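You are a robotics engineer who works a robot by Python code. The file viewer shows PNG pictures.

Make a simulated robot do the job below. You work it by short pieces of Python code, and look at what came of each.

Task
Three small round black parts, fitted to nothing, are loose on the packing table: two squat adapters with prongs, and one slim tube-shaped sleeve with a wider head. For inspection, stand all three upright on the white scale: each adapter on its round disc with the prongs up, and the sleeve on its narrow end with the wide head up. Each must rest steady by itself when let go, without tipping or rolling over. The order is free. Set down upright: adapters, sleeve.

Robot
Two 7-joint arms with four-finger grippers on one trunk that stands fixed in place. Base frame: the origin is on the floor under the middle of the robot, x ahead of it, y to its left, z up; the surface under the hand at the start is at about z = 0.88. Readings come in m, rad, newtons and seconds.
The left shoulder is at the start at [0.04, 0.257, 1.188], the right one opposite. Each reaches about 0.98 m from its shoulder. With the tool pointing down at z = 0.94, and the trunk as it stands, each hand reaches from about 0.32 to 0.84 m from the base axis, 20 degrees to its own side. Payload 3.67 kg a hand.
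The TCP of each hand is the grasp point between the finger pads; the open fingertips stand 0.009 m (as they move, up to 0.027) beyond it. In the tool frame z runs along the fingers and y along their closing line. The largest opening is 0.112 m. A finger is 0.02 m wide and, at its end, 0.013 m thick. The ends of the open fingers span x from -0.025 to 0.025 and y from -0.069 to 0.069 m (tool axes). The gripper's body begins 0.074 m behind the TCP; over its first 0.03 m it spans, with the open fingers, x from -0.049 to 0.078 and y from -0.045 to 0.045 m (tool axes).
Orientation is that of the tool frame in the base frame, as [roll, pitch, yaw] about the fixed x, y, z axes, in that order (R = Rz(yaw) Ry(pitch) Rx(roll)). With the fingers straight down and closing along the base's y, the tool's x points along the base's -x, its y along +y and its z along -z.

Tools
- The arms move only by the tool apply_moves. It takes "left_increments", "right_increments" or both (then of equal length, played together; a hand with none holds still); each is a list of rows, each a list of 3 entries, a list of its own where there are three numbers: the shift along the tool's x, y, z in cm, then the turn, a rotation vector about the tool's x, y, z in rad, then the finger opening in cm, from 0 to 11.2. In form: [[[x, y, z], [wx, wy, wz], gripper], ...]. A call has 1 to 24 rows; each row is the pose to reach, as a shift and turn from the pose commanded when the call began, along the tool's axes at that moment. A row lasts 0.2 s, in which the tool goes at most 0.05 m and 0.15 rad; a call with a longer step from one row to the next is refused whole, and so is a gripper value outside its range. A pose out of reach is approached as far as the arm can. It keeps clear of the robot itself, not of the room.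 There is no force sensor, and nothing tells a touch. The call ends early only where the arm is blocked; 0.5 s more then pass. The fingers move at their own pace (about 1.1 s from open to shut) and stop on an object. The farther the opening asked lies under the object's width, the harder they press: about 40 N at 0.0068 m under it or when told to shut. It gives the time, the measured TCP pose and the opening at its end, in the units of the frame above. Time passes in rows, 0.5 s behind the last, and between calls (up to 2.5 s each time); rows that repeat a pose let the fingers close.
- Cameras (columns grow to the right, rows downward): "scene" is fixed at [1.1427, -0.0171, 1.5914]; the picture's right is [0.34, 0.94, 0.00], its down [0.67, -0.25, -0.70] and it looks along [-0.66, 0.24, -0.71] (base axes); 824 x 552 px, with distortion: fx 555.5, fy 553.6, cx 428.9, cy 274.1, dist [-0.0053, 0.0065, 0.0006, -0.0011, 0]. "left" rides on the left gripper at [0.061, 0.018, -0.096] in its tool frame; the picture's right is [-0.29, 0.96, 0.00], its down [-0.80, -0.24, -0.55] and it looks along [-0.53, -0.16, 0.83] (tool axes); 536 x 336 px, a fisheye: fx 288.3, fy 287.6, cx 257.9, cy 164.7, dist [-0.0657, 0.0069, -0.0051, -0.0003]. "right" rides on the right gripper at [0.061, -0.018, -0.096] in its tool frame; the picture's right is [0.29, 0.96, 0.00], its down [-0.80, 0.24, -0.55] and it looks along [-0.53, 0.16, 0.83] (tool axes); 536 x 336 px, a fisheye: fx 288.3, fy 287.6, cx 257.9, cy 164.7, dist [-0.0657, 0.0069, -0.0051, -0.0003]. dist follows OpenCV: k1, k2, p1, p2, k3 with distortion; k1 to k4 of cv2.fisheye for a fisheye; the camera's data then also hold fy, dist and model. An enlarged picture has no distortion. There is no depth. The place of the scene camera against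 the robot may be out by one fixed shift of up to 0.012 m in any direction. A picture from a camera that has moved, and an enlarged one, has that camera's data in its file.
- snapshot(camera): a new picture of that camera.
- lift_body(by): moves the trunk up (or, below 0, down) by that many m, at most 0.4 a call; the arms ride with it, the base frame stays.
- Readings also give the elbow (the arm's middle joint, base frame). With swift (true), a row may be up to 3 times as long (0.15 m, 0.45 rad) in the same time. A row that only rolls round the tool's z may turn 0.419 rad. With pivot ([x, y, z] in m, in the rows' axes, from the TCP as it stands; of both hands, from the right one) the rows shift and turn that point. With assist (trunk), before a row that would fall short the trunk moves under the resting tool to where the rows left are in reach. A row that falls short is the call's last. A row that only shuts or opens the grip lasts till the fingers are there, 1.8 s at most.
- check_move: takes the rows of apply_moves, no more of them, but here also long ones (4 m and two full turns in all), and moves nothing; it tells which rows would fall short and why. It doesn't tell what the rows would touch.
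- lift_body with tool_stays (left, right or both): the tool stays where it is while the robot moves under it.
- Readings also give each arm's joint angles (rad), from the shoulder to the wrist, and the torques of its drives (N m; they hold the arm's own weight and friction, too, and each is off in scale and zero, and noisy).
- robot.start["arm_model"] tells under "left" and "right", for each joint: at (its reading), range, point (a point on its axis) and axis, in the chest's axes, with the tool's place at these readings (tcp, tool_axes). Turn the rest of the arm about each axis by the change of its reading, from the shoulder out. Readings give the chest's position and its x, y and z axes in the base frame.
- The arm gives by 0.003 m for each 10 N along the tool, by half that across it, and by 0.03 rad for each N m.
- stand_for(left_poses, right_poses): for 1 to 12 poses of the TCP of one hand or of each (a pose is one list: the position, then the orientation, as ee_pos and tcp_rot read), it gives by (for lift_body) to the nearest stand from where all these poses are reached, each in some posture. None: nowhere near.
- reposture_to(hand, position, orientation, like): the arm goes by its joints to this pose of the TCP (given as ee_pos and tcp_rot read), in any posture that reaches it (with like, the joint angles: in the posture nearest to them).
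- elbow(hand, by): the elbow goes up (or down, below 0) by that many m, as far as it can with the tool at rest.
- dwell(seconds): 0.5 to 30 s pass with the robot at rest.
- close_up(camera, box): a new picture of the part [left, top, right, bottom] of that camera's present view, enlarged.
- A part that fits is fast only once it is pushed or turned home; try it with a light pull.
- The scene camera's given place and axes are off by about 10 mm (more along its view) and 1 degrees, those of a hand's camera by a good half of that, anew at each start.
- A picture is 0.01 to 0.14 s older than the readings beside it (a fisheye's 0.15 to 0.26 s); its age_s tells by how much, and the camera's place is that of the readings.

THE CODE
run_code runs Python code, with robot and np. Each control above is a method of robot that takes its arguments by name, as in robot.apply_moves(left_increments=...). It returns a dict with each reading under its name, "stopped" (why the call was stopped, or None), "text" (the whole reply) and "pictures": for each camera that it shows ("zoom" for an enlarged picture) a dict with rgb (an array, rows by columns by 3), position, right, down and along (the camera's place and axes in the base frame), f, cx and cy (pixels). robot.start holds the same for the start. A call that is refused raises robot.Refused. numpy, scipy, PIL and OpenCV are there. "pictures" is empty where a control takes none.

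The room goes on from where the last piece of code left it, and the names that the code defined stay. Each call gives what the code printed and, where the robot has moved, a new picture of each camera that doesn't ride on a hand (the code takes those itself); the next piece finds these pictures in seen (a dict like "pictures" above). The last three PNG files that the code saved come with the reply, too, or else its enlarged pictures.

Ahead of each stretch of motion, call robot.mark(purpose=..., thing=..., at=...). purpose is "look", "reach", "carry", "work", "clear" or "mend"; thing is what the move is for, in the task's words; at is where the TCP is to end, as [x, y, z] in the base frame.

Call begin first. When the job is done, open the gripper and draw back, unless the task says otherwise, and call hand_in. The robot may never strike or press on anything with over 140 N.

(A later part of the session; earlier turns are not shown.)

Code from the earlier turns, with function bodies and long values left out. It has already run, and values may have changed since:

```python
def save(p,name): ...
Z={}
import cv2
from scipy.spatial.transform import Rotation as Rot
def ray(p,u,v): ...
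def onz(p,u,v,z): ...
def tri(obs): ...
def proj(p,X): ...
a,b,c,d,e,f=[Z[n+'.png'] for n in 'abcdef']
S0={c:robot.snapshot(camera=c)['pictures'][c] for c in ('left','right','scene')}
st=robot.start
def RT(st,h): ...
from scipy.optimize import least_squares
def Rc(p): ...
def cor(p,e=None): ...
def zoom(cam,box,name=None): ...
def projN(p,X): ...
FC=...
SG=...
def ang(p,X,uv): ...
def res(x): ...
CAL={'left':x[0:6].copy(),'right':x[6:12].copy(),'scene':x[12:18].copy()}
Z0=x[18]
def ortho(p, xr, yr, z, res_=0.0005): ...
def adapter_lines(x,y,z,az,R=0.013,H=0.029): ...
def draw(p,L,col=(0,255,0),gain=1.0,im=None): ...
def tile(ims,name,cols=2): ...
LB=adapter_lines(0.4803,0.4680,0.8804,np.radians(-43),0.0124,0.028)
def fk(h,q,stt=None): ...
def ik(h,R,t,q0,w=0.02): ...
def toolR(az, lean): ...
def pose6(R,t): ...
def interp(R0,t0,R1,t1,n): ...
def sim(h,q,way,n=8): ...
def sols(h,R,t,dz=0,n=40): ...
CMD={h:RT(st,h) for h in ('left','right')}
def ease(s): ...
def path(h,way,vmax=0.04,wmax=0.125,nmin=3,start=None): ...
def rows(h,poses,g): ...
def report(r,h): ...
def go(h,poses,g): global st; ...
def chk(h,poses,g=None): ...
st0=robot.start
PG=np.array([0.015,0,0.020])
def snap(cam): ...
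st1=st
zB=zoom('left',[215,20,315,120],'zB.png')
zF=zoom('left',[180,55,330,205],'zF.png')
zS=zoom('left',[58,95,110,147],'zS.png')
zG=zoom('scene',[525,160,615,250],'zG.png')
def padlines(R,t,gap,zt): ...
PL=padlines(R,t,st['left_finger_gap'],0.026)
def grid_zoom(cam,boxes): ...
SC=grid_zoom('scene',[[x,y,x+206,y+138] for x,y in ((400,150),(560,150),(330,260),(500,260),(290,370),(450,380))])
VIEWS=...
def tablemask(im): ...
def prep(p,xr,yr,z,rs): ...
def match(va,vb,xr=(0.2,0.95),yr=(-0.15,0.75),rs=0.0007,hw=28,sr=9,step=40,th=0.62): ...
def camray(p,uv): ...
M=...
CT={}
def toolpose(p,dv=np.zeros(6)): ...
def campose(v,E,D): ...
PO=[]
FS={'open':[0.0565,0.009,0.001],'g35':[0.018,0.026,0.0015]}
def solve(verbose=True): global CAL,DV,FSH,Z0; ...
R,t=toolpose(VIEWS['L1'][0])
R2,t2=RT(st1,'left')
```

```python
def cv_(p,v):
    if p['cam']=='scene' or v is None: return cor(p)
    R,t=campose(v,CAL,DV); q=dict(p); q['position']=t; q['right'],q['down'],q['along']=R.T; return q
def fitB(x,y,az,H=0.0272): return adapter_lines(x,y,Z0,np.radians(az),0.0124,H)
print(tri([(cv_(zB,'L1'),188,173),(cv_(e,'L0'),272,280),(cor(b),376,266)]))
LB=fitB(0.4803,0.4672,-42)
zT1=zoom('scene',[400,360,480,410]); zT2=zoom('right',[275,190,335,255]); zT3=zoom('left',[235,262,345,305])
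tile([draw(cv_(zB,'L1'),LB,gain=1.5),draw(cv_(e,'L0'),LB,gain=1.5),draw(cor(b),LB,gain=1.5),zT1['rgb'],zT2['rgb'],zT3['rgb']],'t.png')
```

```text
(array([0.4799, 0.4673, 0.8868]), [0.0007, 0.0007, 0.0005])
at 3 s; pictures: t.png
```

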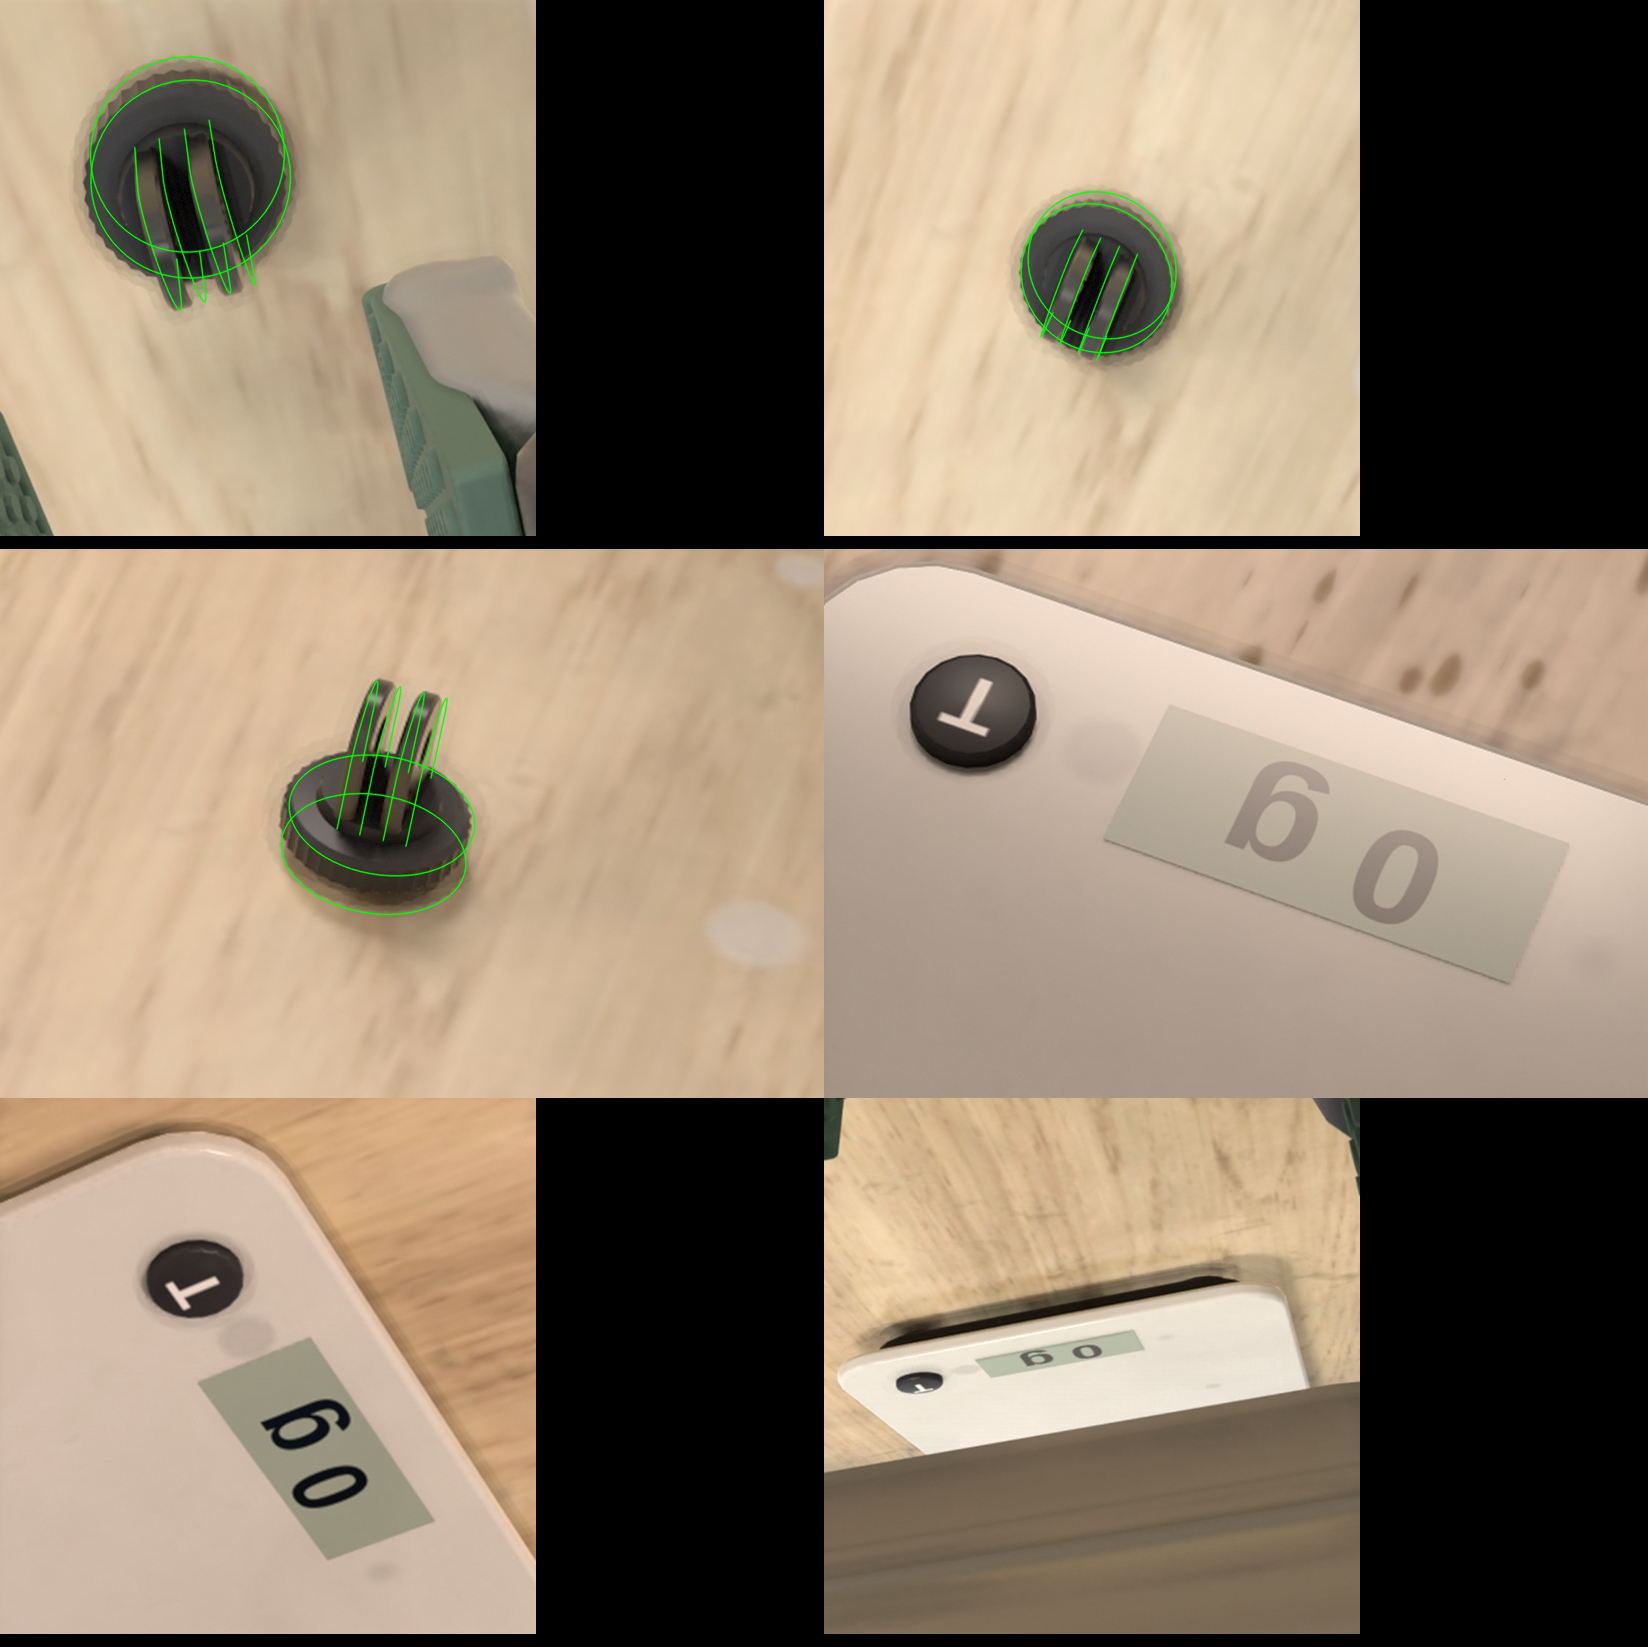

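```python
q1,q2,q3=cor(zT1),cv_(zT2,'R0'),cv_(zT3,'L1')
for u1,u2,u3 in zip([(345,155),(746,295),(685,434),(280,290),(275,201)],[(310,239),(435,423),(328,462),(198,285),(246,238)],[(151,262),(310,231),(321,252),(167,279),(144,271)]):
    print(tri([(q1,*u1),(q2,*u2),(q3,*u3)]))
Rn_,tn_=toolpose(VIEWS['L1'][0],DV['L1']); print('tool est',tn_,'cmd',CMD['left'][1])
OFF={'left':tn_-CMD['left'][1]}   # where the tool really is, less what is commanded
RB=toolR(-42,15); Bpos=np.array([0.4801,0.4671])
tB=np.r_[Bpos,Z0+0.0205]-RB@PG
P=path('left',[(RB,tB-OFF['left'])],vmax=0.016)
print(len(P)); r=go('left',P,3.5)
z1=zoom('left',[185,40,325,180]); z2=zoom('scene',[535,200,595,250])
R,t=toolpose(z1); print(t,tB); PL=padlines(R,t,st['left_finger_gap'],0.026)
LB=fitB(*Bpos,-42)
tile([draw(cor(z1),LB+PL,gain=1.5),draw(cor(z2),LB+PL,gain=1.5)],'t.png')
```

```text
(array([0.6973, 0.1348, 0.8993]), [0.0005, 0.0006, 0.0004])
(array([0.7375, 0.179 , 0.8992]), [0.0005, 0.0009, 0.0007])
(array([0.755 , 0.1628, 0.8994]), [0.0006, 0.0009, 0.0005])
(array([0.7148, 0.1189, 0.899 ]), [0.0005, 0.0009, 0.0007])
(array([0.7011, 0.1233, 0.8987]), [0.0008, 0.0007, 0.0006])
tool est [0.4854 0.46   0.9707] cmd [0.4871 0.4616 0.9701]
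5
left t=4.2 stopped None pos [0.4884 0.4607 0.9236] err mm [-0.4 -1.8 -0. ] rot err [ 0.0016  0.001  -0.0004] gap 0.0353 q [0.541, 1.634, -0.682, 1.976, 1.66, -1.176, -0.389] chest z 1.1867
[0.4873 0.4605 0.925 ] [0.487  0.4609 0.9243]
at 4 s; pictures: scene, t.png
```

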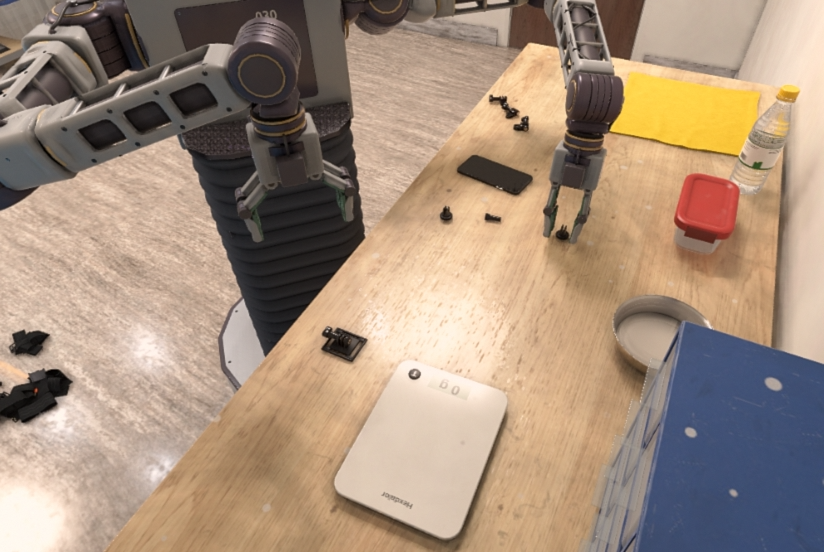

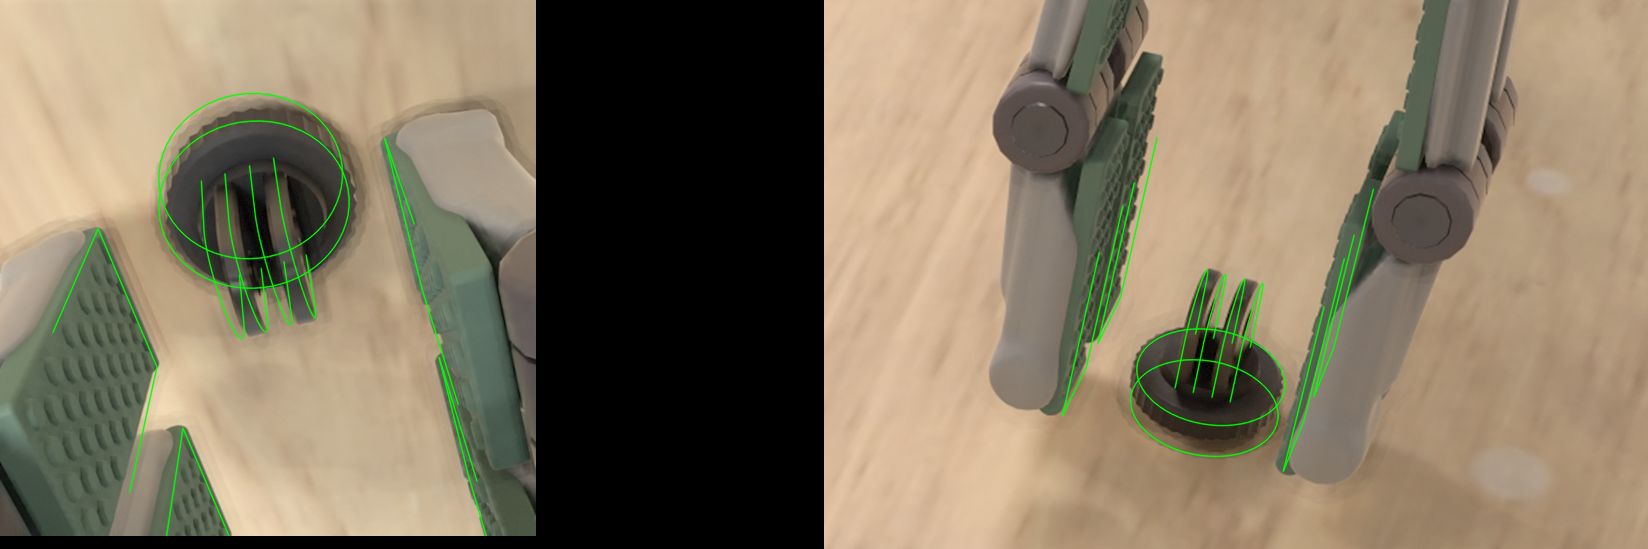

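```python
ZS=0.8988
VIEWS['L2']=[z1]+grid_zoom('left',[[x,y,x+140,y+140] for x,y in ((10,20),(100,0),(220,0),(340,0))])
r=go('left',[CMD['left']],0.5)
zc=zoom('left',[185,40,325,180]); zcs=zoom('scene',[535,200,595,250])
gap=r['left_finger_gap']; graspB=(CMD['left'],toolpose(zc))
if 0.006<gap<0.012:
    R0,t0=CMD['left']; Bdst=np.array([0.794,0.146])
    tdst=t0+np.r_[Bdst-Bpos,ZS-Z0]
    dirv=np.r_[(Bdst-Bpos)/np.linalg.norm(Bdst-Bpos),0]
    P=path('left',[(R0,t0+[0,0,0.025]+0.003*dirv),(R0,t0+[0,0,0.065]+0.08*dirv),(R0,tdst+[0,0,0.045]-0.06*dirv),(R0,tdst+[0,0,0.010])])
    print([ (p[1]).round(3).tolist() for p in P])
    rr=chk('left',P,0.5)
    if 'every row is in reach' in rr['text']:
        robot.mark(purpose='carry',thing='adapter',at=[float(v) for v in tdst])
        r=go('left',P,0.5)
        z1=zoom('left',[185,40,325,180]); z2=zoom('scene',[415,365,515,445])
        tile([draw(zc,[],gain=1.5),draw(zcs,[],gain=1.5),draw(z1,[],gain=1.5),draw(z2,[],gain=1.2)],'t.png')
```

```text
left t=4.7 stopped None pos [0.4883 0.461  0.9237] err mm [-0.5 -1.5  0.1] rot err [ 0.0014  0.0025 -0.0007] gap 0.0093 q [0.541, 1.634, -0.681, 1.976, 1.662, -1.178, -0.391] chest z 1.1867
[[0.489, 0.462, 0.937], [0.496, 0.455, 0.96], [0.521, 0.43, 0.981], [0.549, 0.401, 0.989], [0.575, 0.375, 0.989], [0.601, 0.347, 0.989], [0.629, 0.319, 0.988], [0.657, 0.291, 0.988], [0.684, 0.262, 0.988], [0.711, 0.235, 0.988], [0.738, 0.208, 0.987], [0.763, 0.182, 0.987], [0.785, 0.159, 0.971], [0.798, 0.146, 0.956], [0.803, 0.141, 0.952]]
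15 rows: every row is in reach
left t=8.6 stopped None pos [0.8034 0.1391 0.9535] err mm [ 0.7 -2.3  1.6] rot err [ 0.0014  0.0039 -0.001 ] gap 0.0093 q [1.3, 0.227, -0.918, 0.792, 1.038, -1.52, -0.314] chest z 1.1847
at 9 s; pictures: scene, t.png
```

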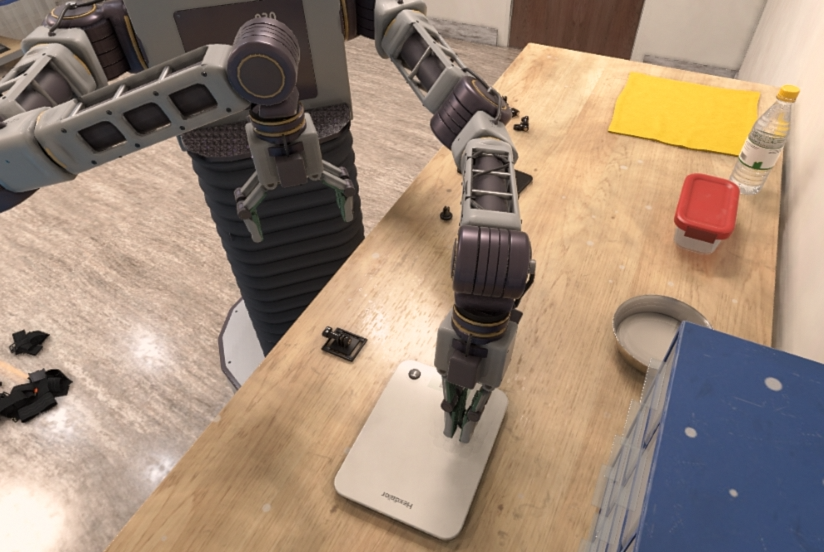

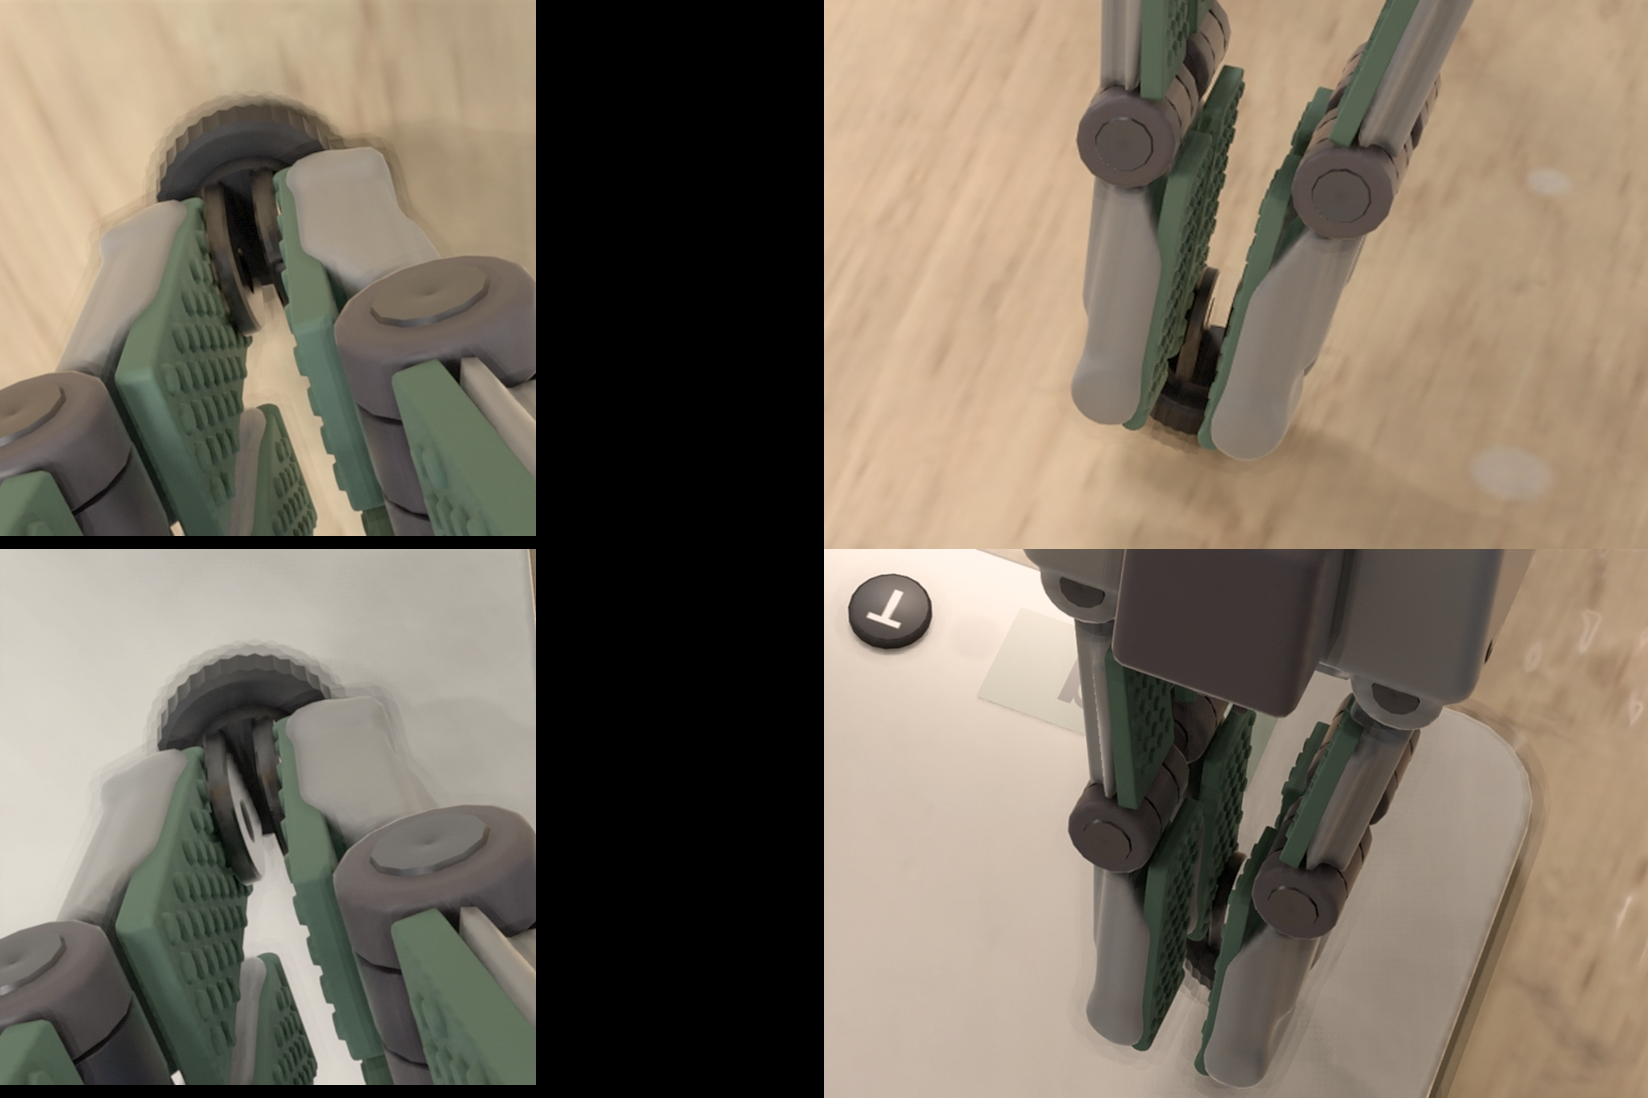

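```python
VIEWS['L3']=grid_zoom('left',[[x,y,x+140,y+140] for x,y in ((10,20),(100,0),(220,0),(340,0),(390,60))])
Rg,tg=graspB[1]; Rn_,tn_=toolpose(z1)
Bt=Rg.T@(np.r_[Bpos,Z0]-tg); print('adapter base in tool',Bt); Bw=tn_+Rn_@Bt; print('now',Bw,'gap',Bw[2]-ZS,'tilt',Rot.from_matrix(Rn_@Rg.T).as_rotvec())
R1=snap('right'); zr=zoom('right',[280,205,360,285]); 
l3=snap('left')
tile([draw(cor(zr),adapter_lines(*Bw,np.radians(-42),0.0124,0.0272),gain=1.2),zr['rgb'],R1['rgb'],l3['rgb']],'t.png')
print(np.array(R1['position'])-S0['right']['position'])
```

```text
adapter base in tool [ 0.0206 -0.0002  0.0406]
now [0.7942 0.1446 0.9102] gap 0.011447256571991637 tilt [ 0.0006  0.0016 -0.0012]
[ 0.0003 -0.0012  0.0022]
at 9 s; pictures: t.png
```

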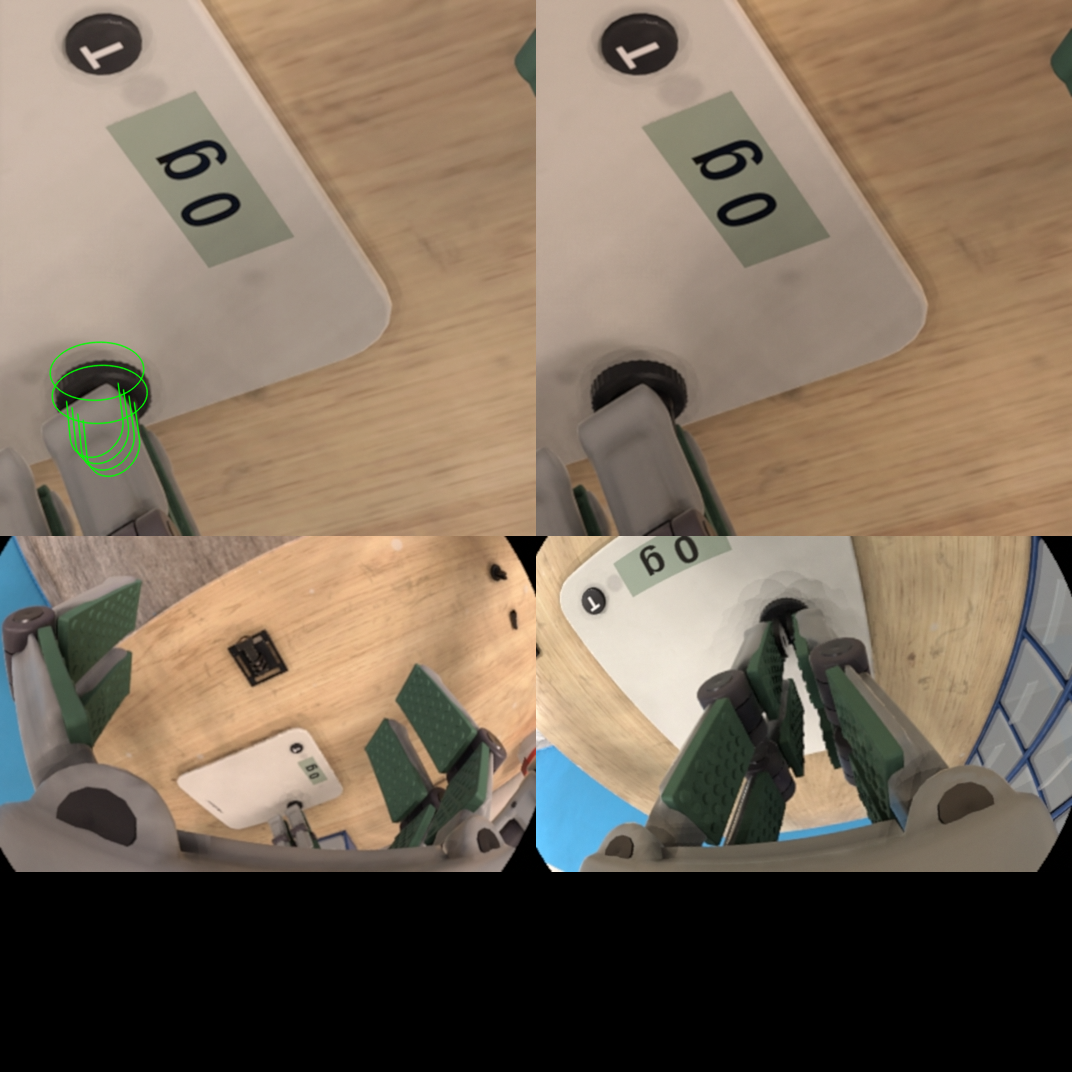

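```python
for va,vb in (('S','L2'),('L1','L2'),('L0','L2'),('S','L3'),('R0','L3')):
    m=match(va,vb,step=30); M+=m; print(va,vb,len(m),np.median([x[5] for x in m],0)*1000 if m else None)
solve()
Rg,tg=toolpose(VIEWS['L2'][0],DV['L2']); Rn_,tn_=toolpose(VIEWS['L3'][0],DV['L3'])
Bt=Rg.T@(np.r_[Bpos,Z0]-tg); Bw=tn_+Rn_@Bt; print(Bt,'now',Bw,'tilt',Rot.from_matrix(Rn_@Rg.T).as_rotvec(), 'cmd-true at grasp',graspB[0][1]-tg,'now',CMD['left'][1]-tn_)
zd=zoom('left',[40,0,200,100],'zd.png')
```

```text
S L2 12 [0.3252 0.4458]
L1 L2 13 [0.091  0.5775]
L0 L2 12 [-0.0503  0.1688]
S L3 3 [ 1.4256 -2.0185]
R0 L3 6 [ 0.9268 -1.4342]
pads rms 0.4005170737180259
S L0 77 median mm 0.11491722869135766
S L1 31 median mm 0.13185452196163952
L0 L1 43 median mm 0.15379300198958873
S R0 59 median mm 0.6242855859422107
L0 R0 97 median mm 0.35063662137372753
S L2 12 median mm 0.11890879579988395
L1 L2 13 median mm 0.1279798434721579
L0 L2 12 median mm 0.1048706562366517
S L3 3 median mm 0.4421602869931678
R0 L3 6 median mm 0.3742634210576902
{'left': array([-0.0033,  0.0023,  0.0034,  0.0011, -0.0026,  0.0124]), 'right': array([-0.0036,  0.0045,  0.01  , -0.0048, -0.0063, -0.0025]), 'scene': array([-0.0047,  0.0059,  0.0175, -0.0008, -0.0173, -0.0005])} 
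Z0 0.8804867448137057 +- 0.0008100304491029344 {'open': array([0.0566, 0.0086]), 'g35': array([0.0179, 0.0253])}
{'L0': array([-0. , -0.2,  0.6,  0.6, -0.2,  1.2]), 'R0': array([-0.1, -0.2,  0.1, -0. , -0.1, -0.1]), 'L1': array([ 1.1,  0.3, -1.2, -0.6,  0.6, -0.4]), 'L2': array([-0.9, -0.2,  0.8, -0. ,  0.2, -0.5]), 'L3': array([-0.1,  0.4, -0.3,  0.5, -0.3, -0.4])}
[0.0205 0.0008 0.0414] now [0.795  0.1455 0.9093] tilt [ 0.0001  0.0022 -0.0011] cmd-true at grasp [ 0.0023  0.0022 -0.0021] now [ 0.0013  0.0027 -0.0026]
at 9 s; pictures: zd.png
```

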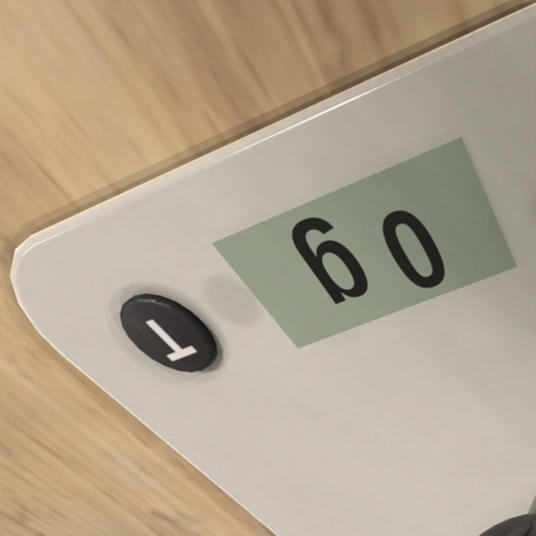

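```python
q1,q2,q3,q4=cor(zT1),cv_(zT2,'R0'),cv_(zT3,'L1'),cv_(zd,'L3')
DISP=[]
for u1,u2,u3,u4 in zip([(345,155),(746,295),(685,434),(280,290),(275,201)],[(310,239),(435,423),(328,462),(198,285),(246,238)],[(151,262),(310,231),(321,252),(167,279),(144,271)],[(212,243),(462,137),(517,266),(298,348),(236,300)]):
    X=tri([(q1,*u1),(q2,*u2),(q3,*u3),(q4,*u4)]); DISP.append(X[0]); print(X,tri([(q1,*u1),(q4,*u4)]))
R0,t0=CMD['left']
P=[(R0,t0+[0,0,-dz]) for dz in (0.004,0.0075,0.0095,0.0103)]
r=go('left',P,0.5)
z1=zoom('left',[185,40,325,180]); l4=snap('left'); zr=zoom('right',[280,205,360,285])
tile([z1['rgb'],zr['rgb'],l4['rgb']],'t.png',3)
```

```text
(array([0.6979, 0.1342, 0.8993]), [0.0005, 0.0007, 0.0004, 0.0004]) (array([0.698 , 0.1338, 0.8992]), [0.0003, 0.0003])
(array([0.7383, 0.1784, 0.8992]), [0.0005, 0.001, 0.0008, 0.0005]) (array([0.7386, 0.178 , 0.8995]), [0.0003, 0.0003])
(array([0.7558, 0.1623, 0.8994]), [0.0005, 0.001, 0.0007, 0.0004]) (array([0.756 , 0.1619, 0.8994]), [0.0003, 0.0003])
(array([0.7155, 0.1182, 0.8991]), [0.0003, 0.001, 0.0009, 0.0005]) (array([0.7157, 0.1178, 0.8993]), [0.0001, 0.0001])
(array([0.7019, 0.1228, 0.8985]), [0.001, 0.0008, 0.0004, 0.0006]) (array([0.7017, 0.1223, 0.8982]), [0.0007, 0.0007])
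left t=9.5 stopped None pos [0.8023 0.1386 0.9429] err mm [-0.4 -2.8  1.3] rot err [ 0.0014  0.0039 -0.001 ] gap 0.0093 q [1.283, 0.23, -0.918, 0.799, 1.033, -1.508, -0.314] chest z 1.1847
at 10 s; pictures: scene, t.png
```

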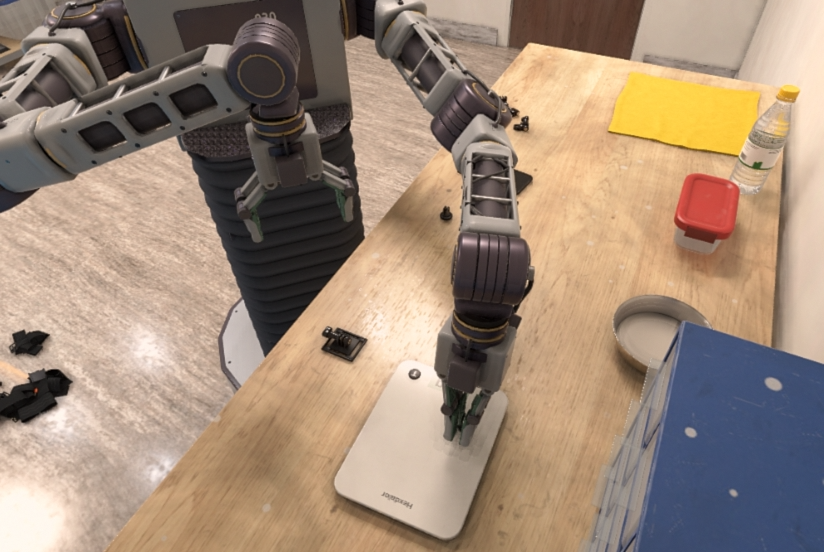

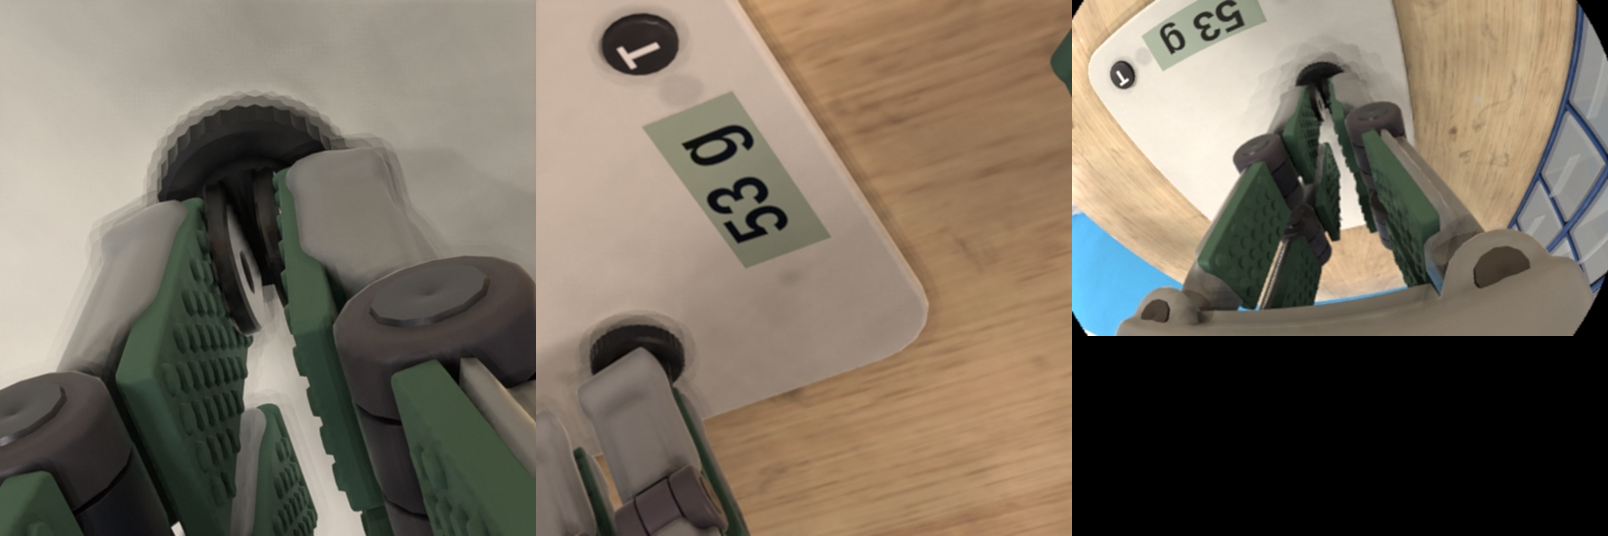

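```python
contactB=CMD['left']
Apos=np.array([0.3531,0.2842]); RA=toolR(-42,15)
tA=graspB[0][1]+np.r_[Apos-Bpos,0]
R0,t0=CMD['left']; dirv=np.r_[tA[:2]-t0[:2],0]; dirv/=np.linalg.norm(dirv)
P=path('left',[(R0,t0+[0,0,0.028]),(R0,t0+[0,0,0.055]+0.07*dirv),(RA,tA+[0,0,0.065]-0.05*dirv),(RA,tA+[0,0,0.035])])
rr=chk('left',P+[(RA,tA)],3.5)
if 'every row is in reach' in rr['text']:
    robot.mark(purpose='clear',thing='adapter',at=[float(v) for v in t0+[0,0,0.03]])
    r=go('left',[CMD['left']],3.5)
    z1=zoom('left',[185,40,325,180]); l4=snap('left')
    robot.mark(purpose='reach',thing='second adapter',at=[float(v) for v in tA])
    r=go('left',P,3.5)
    zA=zoom('left',[185,15,325,155]); l5=snap('left'); zs=zoom('scene',[400,360,520,450]); zAs=zoom('scene',[415,170,505,235])
    LA=adapter_lines(*Apos,Z0,np.radians(-42),0.0124,0.0272)
    tile([z1['rgb'],zs['rgb'],draw(cor(zA),LA,gain=1.5),draw(cor(zAs),LA,gain=1.5),l5['rgb']],'t.png',2)
```

```text
16 rows: left hand would fall short: row 14, 15, 16 (row 14: joint 4 at its end (1 is at the shoulder); short by 0.013 m and 0.0 rad; the last pose is in reach with the trunk moved by 0.05 m; with assist the robot looks for a place from which the rows are in reach)
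at 10 s; pictures: scene
```

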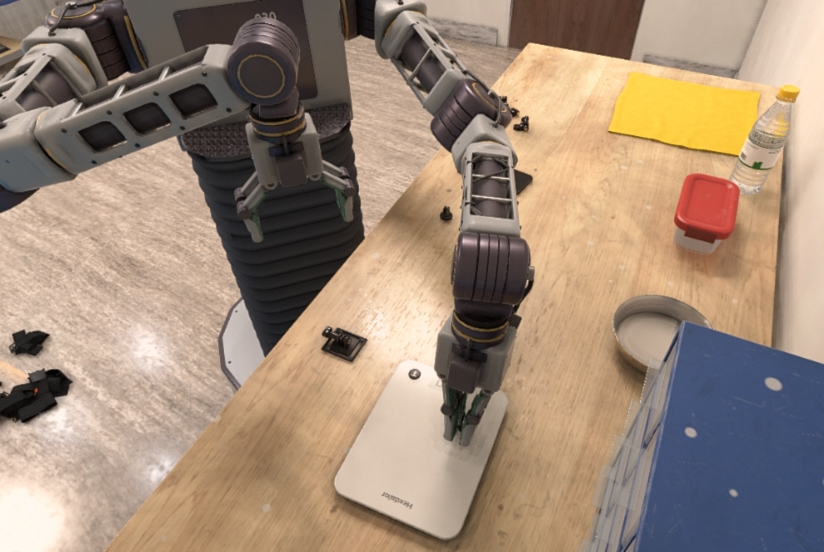

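```python
OFF['left']=np.array([-0.0018,-0.0022,0.0021])
Adst=np.array([0.755,0.100])
for lean in (5,8):
    RA=toolR(-42,lean); tA=np.r_[Apos,Z0+0.0205]-RA@PG-OFF['left']
    R0,t0=CMD['left']; dirv=np.r_[tA[:2]-t0[:2],0]; dirv/=np.linalg.norm(dirv)
    Rm=toolR(-42,13)
    P=path('left',[(R0,t0+[0,0,0.028]),(Rm,t0+[0,0,0.055]+0.07*dirv),(RA,tA+[0,0,0.06]-0.05*dirv),(RA,tA+[0,0,0.035])])
    td=tA+np.r_[Adst-Apos,0.0183]
    rr=chk('left',P+[(RA,tA),(RA,tA+[0,0,0.05]),(RA,td+[0,0,0.04]),(RA,td)],3.5)
    sim('left',np.array(st['left_joint angles']),[('A',RA,tA),('sc',RA,td)])
```

```text
19 rows: every row is in reach
A [ 0.6   1.45 -0.73  2.47  1.39 -1.48  0.24] err 0.0000 elbow [0.098 0.601 1.149] wrist [0.35  0.29  1.141]
sc [ 1.34  0.13 -1.04  0.72  1.06 -1.62 -0.23] err 0.0000 elbow [0.389 0.272 1.121] wrist [0.752 0.106 1.159]
19 rows: every row is in reach
A [ 0.58  1.52 -0.73  2.49  1.4  -1.38  0.22] err 0.0000 elbow [0.084 0.605 1.168] wrist [0.341 0.299 1.14 ]
sc [ 1.31  0.18 -1.03  0.82  1.07 -1.59 -0.2 ] err 0.0000 elbow [0.386 0.29  1.111] wrist [0.743 0.115 1.158]
at 10 s; pictures: scene
```

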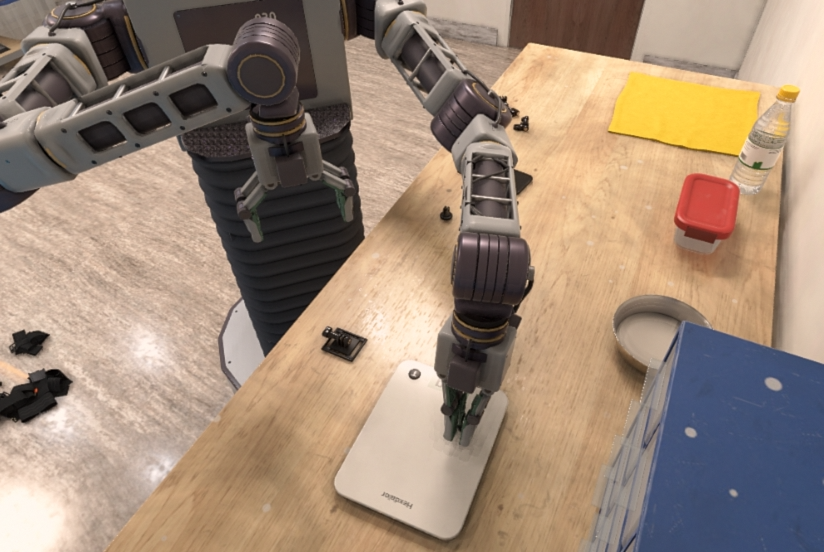

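```python
RA=toolR(-42,5); tA=np.r_[Apos,Z0+0.0205]-RA@PG-OFF['left']
P=path('left',[(R0,t0+[0,0,0.028]),(Rm,t0+[0,0,0.055]+0.07*dirv),(RA,tA+[0,0,0.06]-0.05*dirv),(RA,tA+[0,0,0.035])])
robot.mark(purpose='clear',thing='adapter',at=[float(v) for v in t0+[0,0,0.03]])
r=go('left',[CMD['left']],3.5)
z1=zoom('left',[185,40,325,180]); l4=snap('left')
robot.mark(purpose='reach',thing='second adapter',at=[float(v) for v in tA])
r=go('left',P,3.5)
zA=zoom('left',[185,15,325,155]); l5=snap('left'); zs=zoom('scene',[400,360,520,450]); zAs=zoom('scene',[415,170,505,235])
LA=adapter_lines(*Apos,Z0,np.radians(-42),0.0124,0.0272)
tile([z1['rgb'],zs['rgb'],draw(cor(zA),LA,gain=1.5),draw(cor(zAs),LA,gain=1.5),l5['rgb']],'t.png',2)
```

```text
left t=10.3 stopped None pos [0.8011 0.1394 0.9415] err mm [-1.6 -2.  -0.1] rot err [ 0.0014  0.0039 -0.001 ] gap 0.0349 q [1.283, 0.23, -0.918, 0.796, 1.033, -1.508, -0.318] chest z 1.1847
left t=14.6 stopped None pos [0.3632 0.2754 0.9557] err mm [-1.5 -2.2  0.6] rot err [-0.0025  0.0026  0.0021] gap 0.0349 q [0.705, 1.452, -0.721, 2.487, 1.484, -1.548, 0.258] chest z 1.1865
at 15 s; pictures: scene, t.png
```

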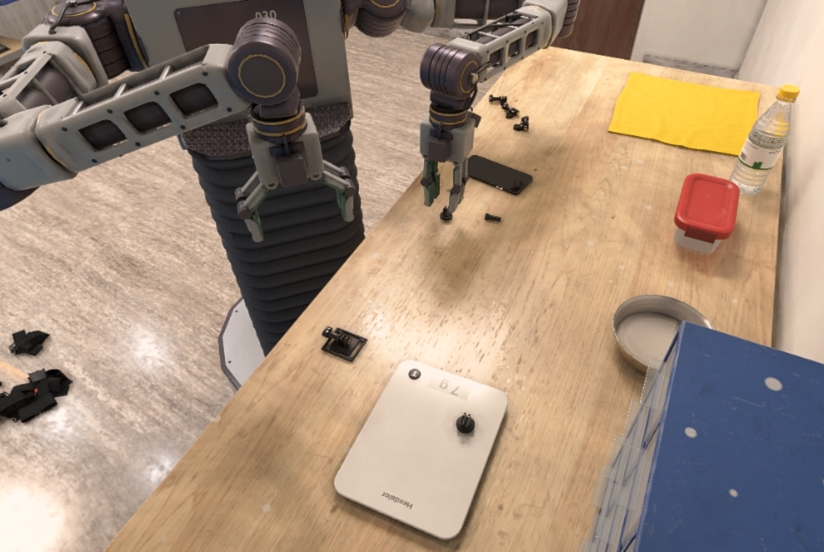

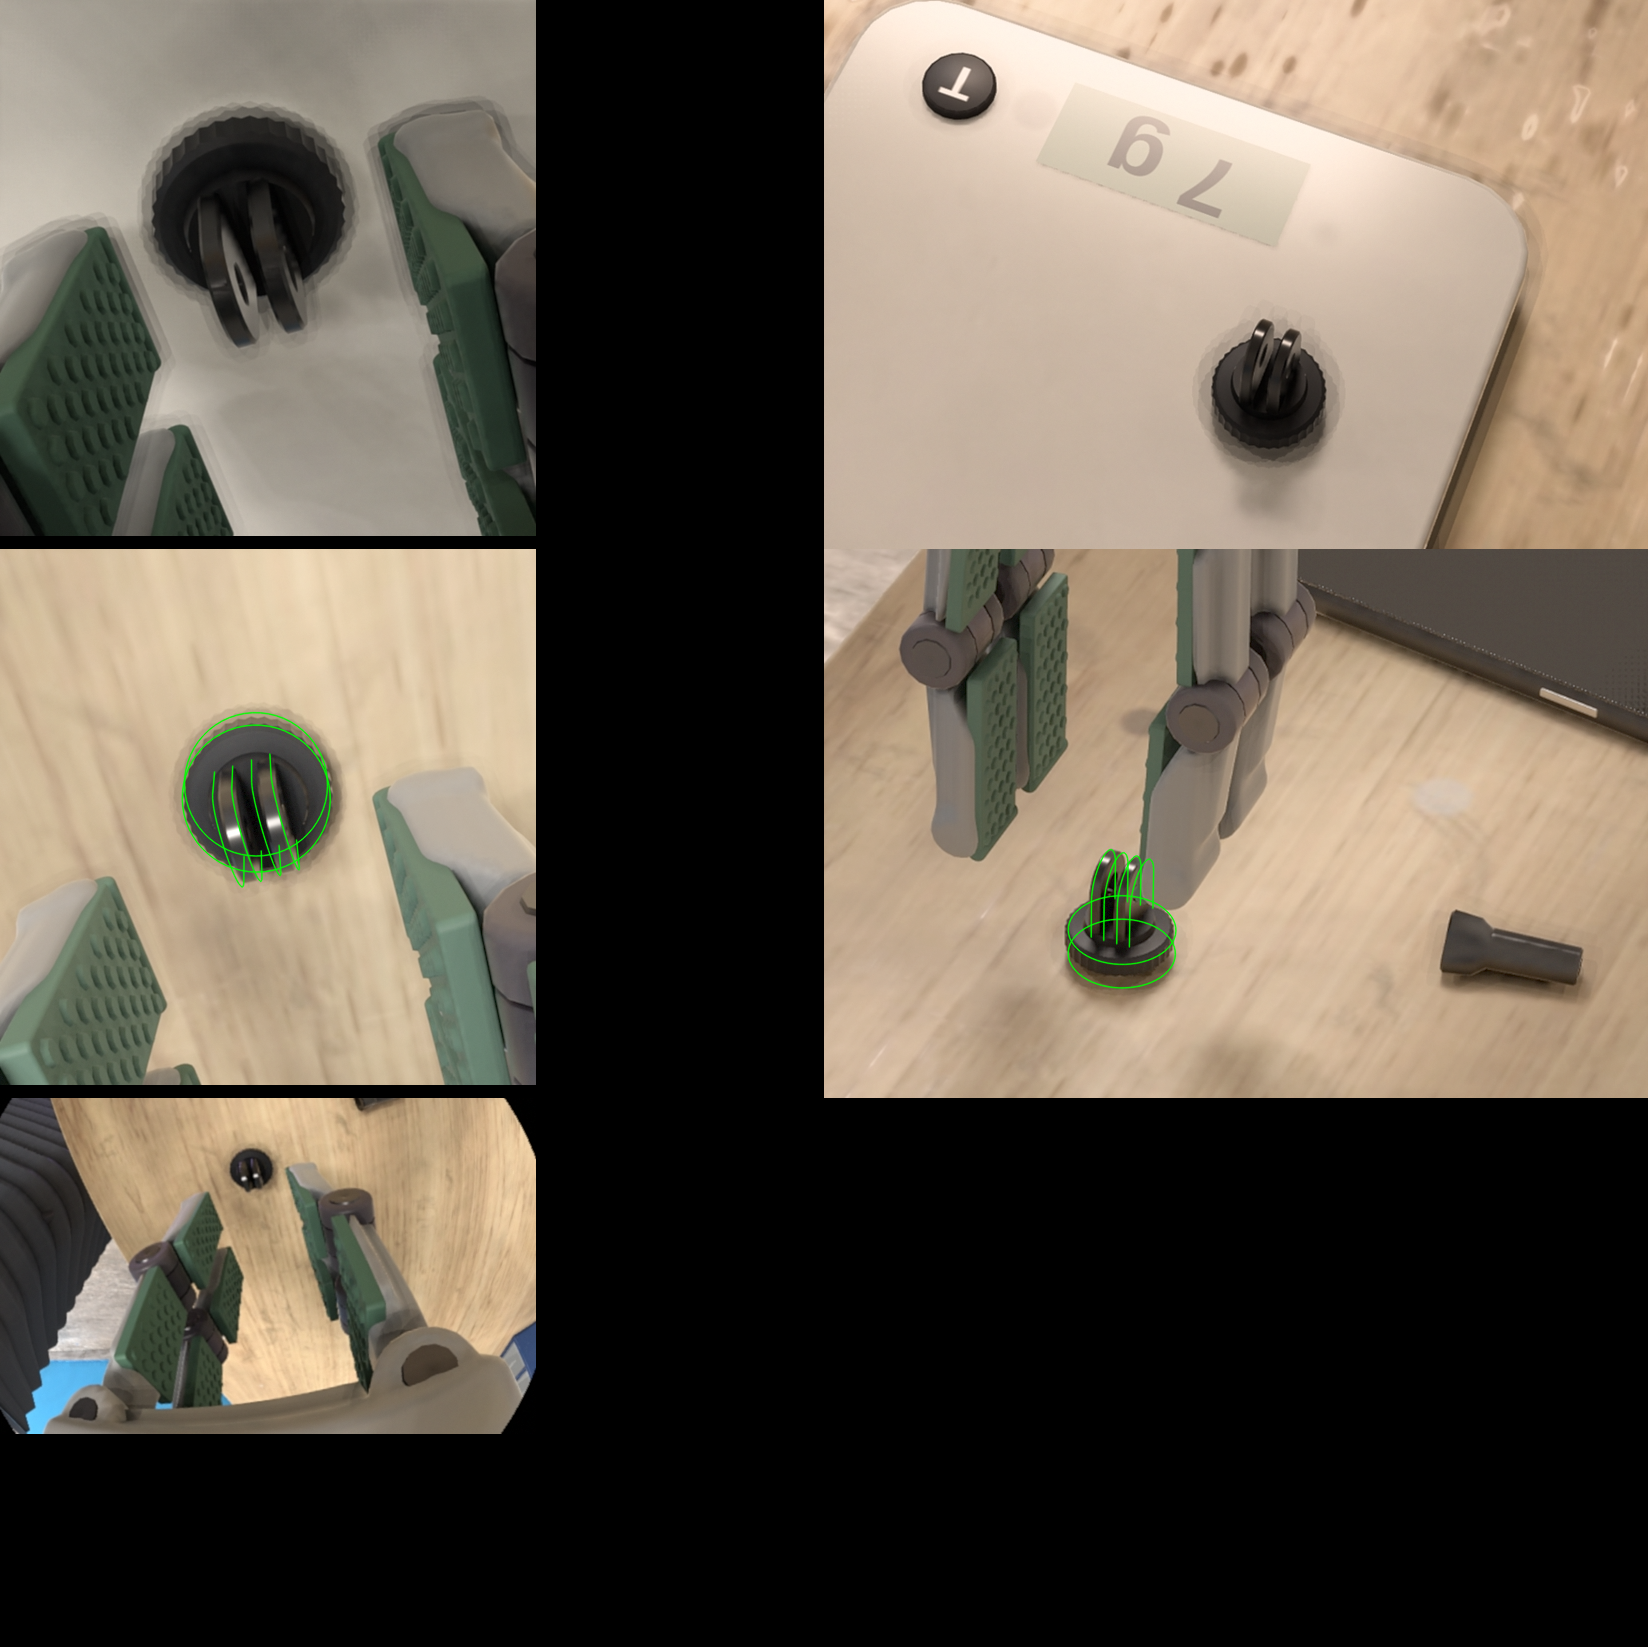

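```python
VIEWS['L4']=[zA]+grid_zoom('left',[[x,y,x+130,y+130] for x,y in ((80,0),(190,0),(300,0),(390,40),(380,130),(215,160))])
tA=tA+np.array([0.0004,0.0001,0])
P=path('left',[(RA,tA)],vmax=0.014)
r=go('left',P,3.5)
z1=zoom('left',[185,40,325,180]); 
VIEWS['L5']=[z1]+grid_zoom('left',[[x,y,x+130,y+130] for x,y in ((80,0),(190,0),(300,0),(390,40),(380,130),(215,160))])
r=go('left',[CMD['left']],0.5)
zc=zoom('left',[185,40,325,180]); l5=snap('left'); graspA=CMD['left']
tile([z1['rgb'],zc['rgb'],l5['rgb']],'t.png',3)
print(projN(cor(l5),np.array([[0.39,0.366,0.885]])))
```

```text
left t=15.7 stopped None pos [0.3646 0.2759 0.9213] err mm [-0.5 -1.8  1.2] rot err [-0.0047  0.0046 -0.0001] gap 0.0349 q [0.644, 1.447, -0.773, 2.475, 1.391, -1.485, 0.253] chest z 1.1865
left t=16.9 stopped None pos [0.3641 0.2749 0.9209] err mm [-1.  -2.8  0.8] rot err [0.0054 0.0036 0.0006] gap 0.0092 q [0.646, 1.44, -0.773, 2.475, 1.386, -1.497, 0.257] chest z 1.1865
[[407.4581   3.7201]]
at 17 s; pictures: scene, t.png
```

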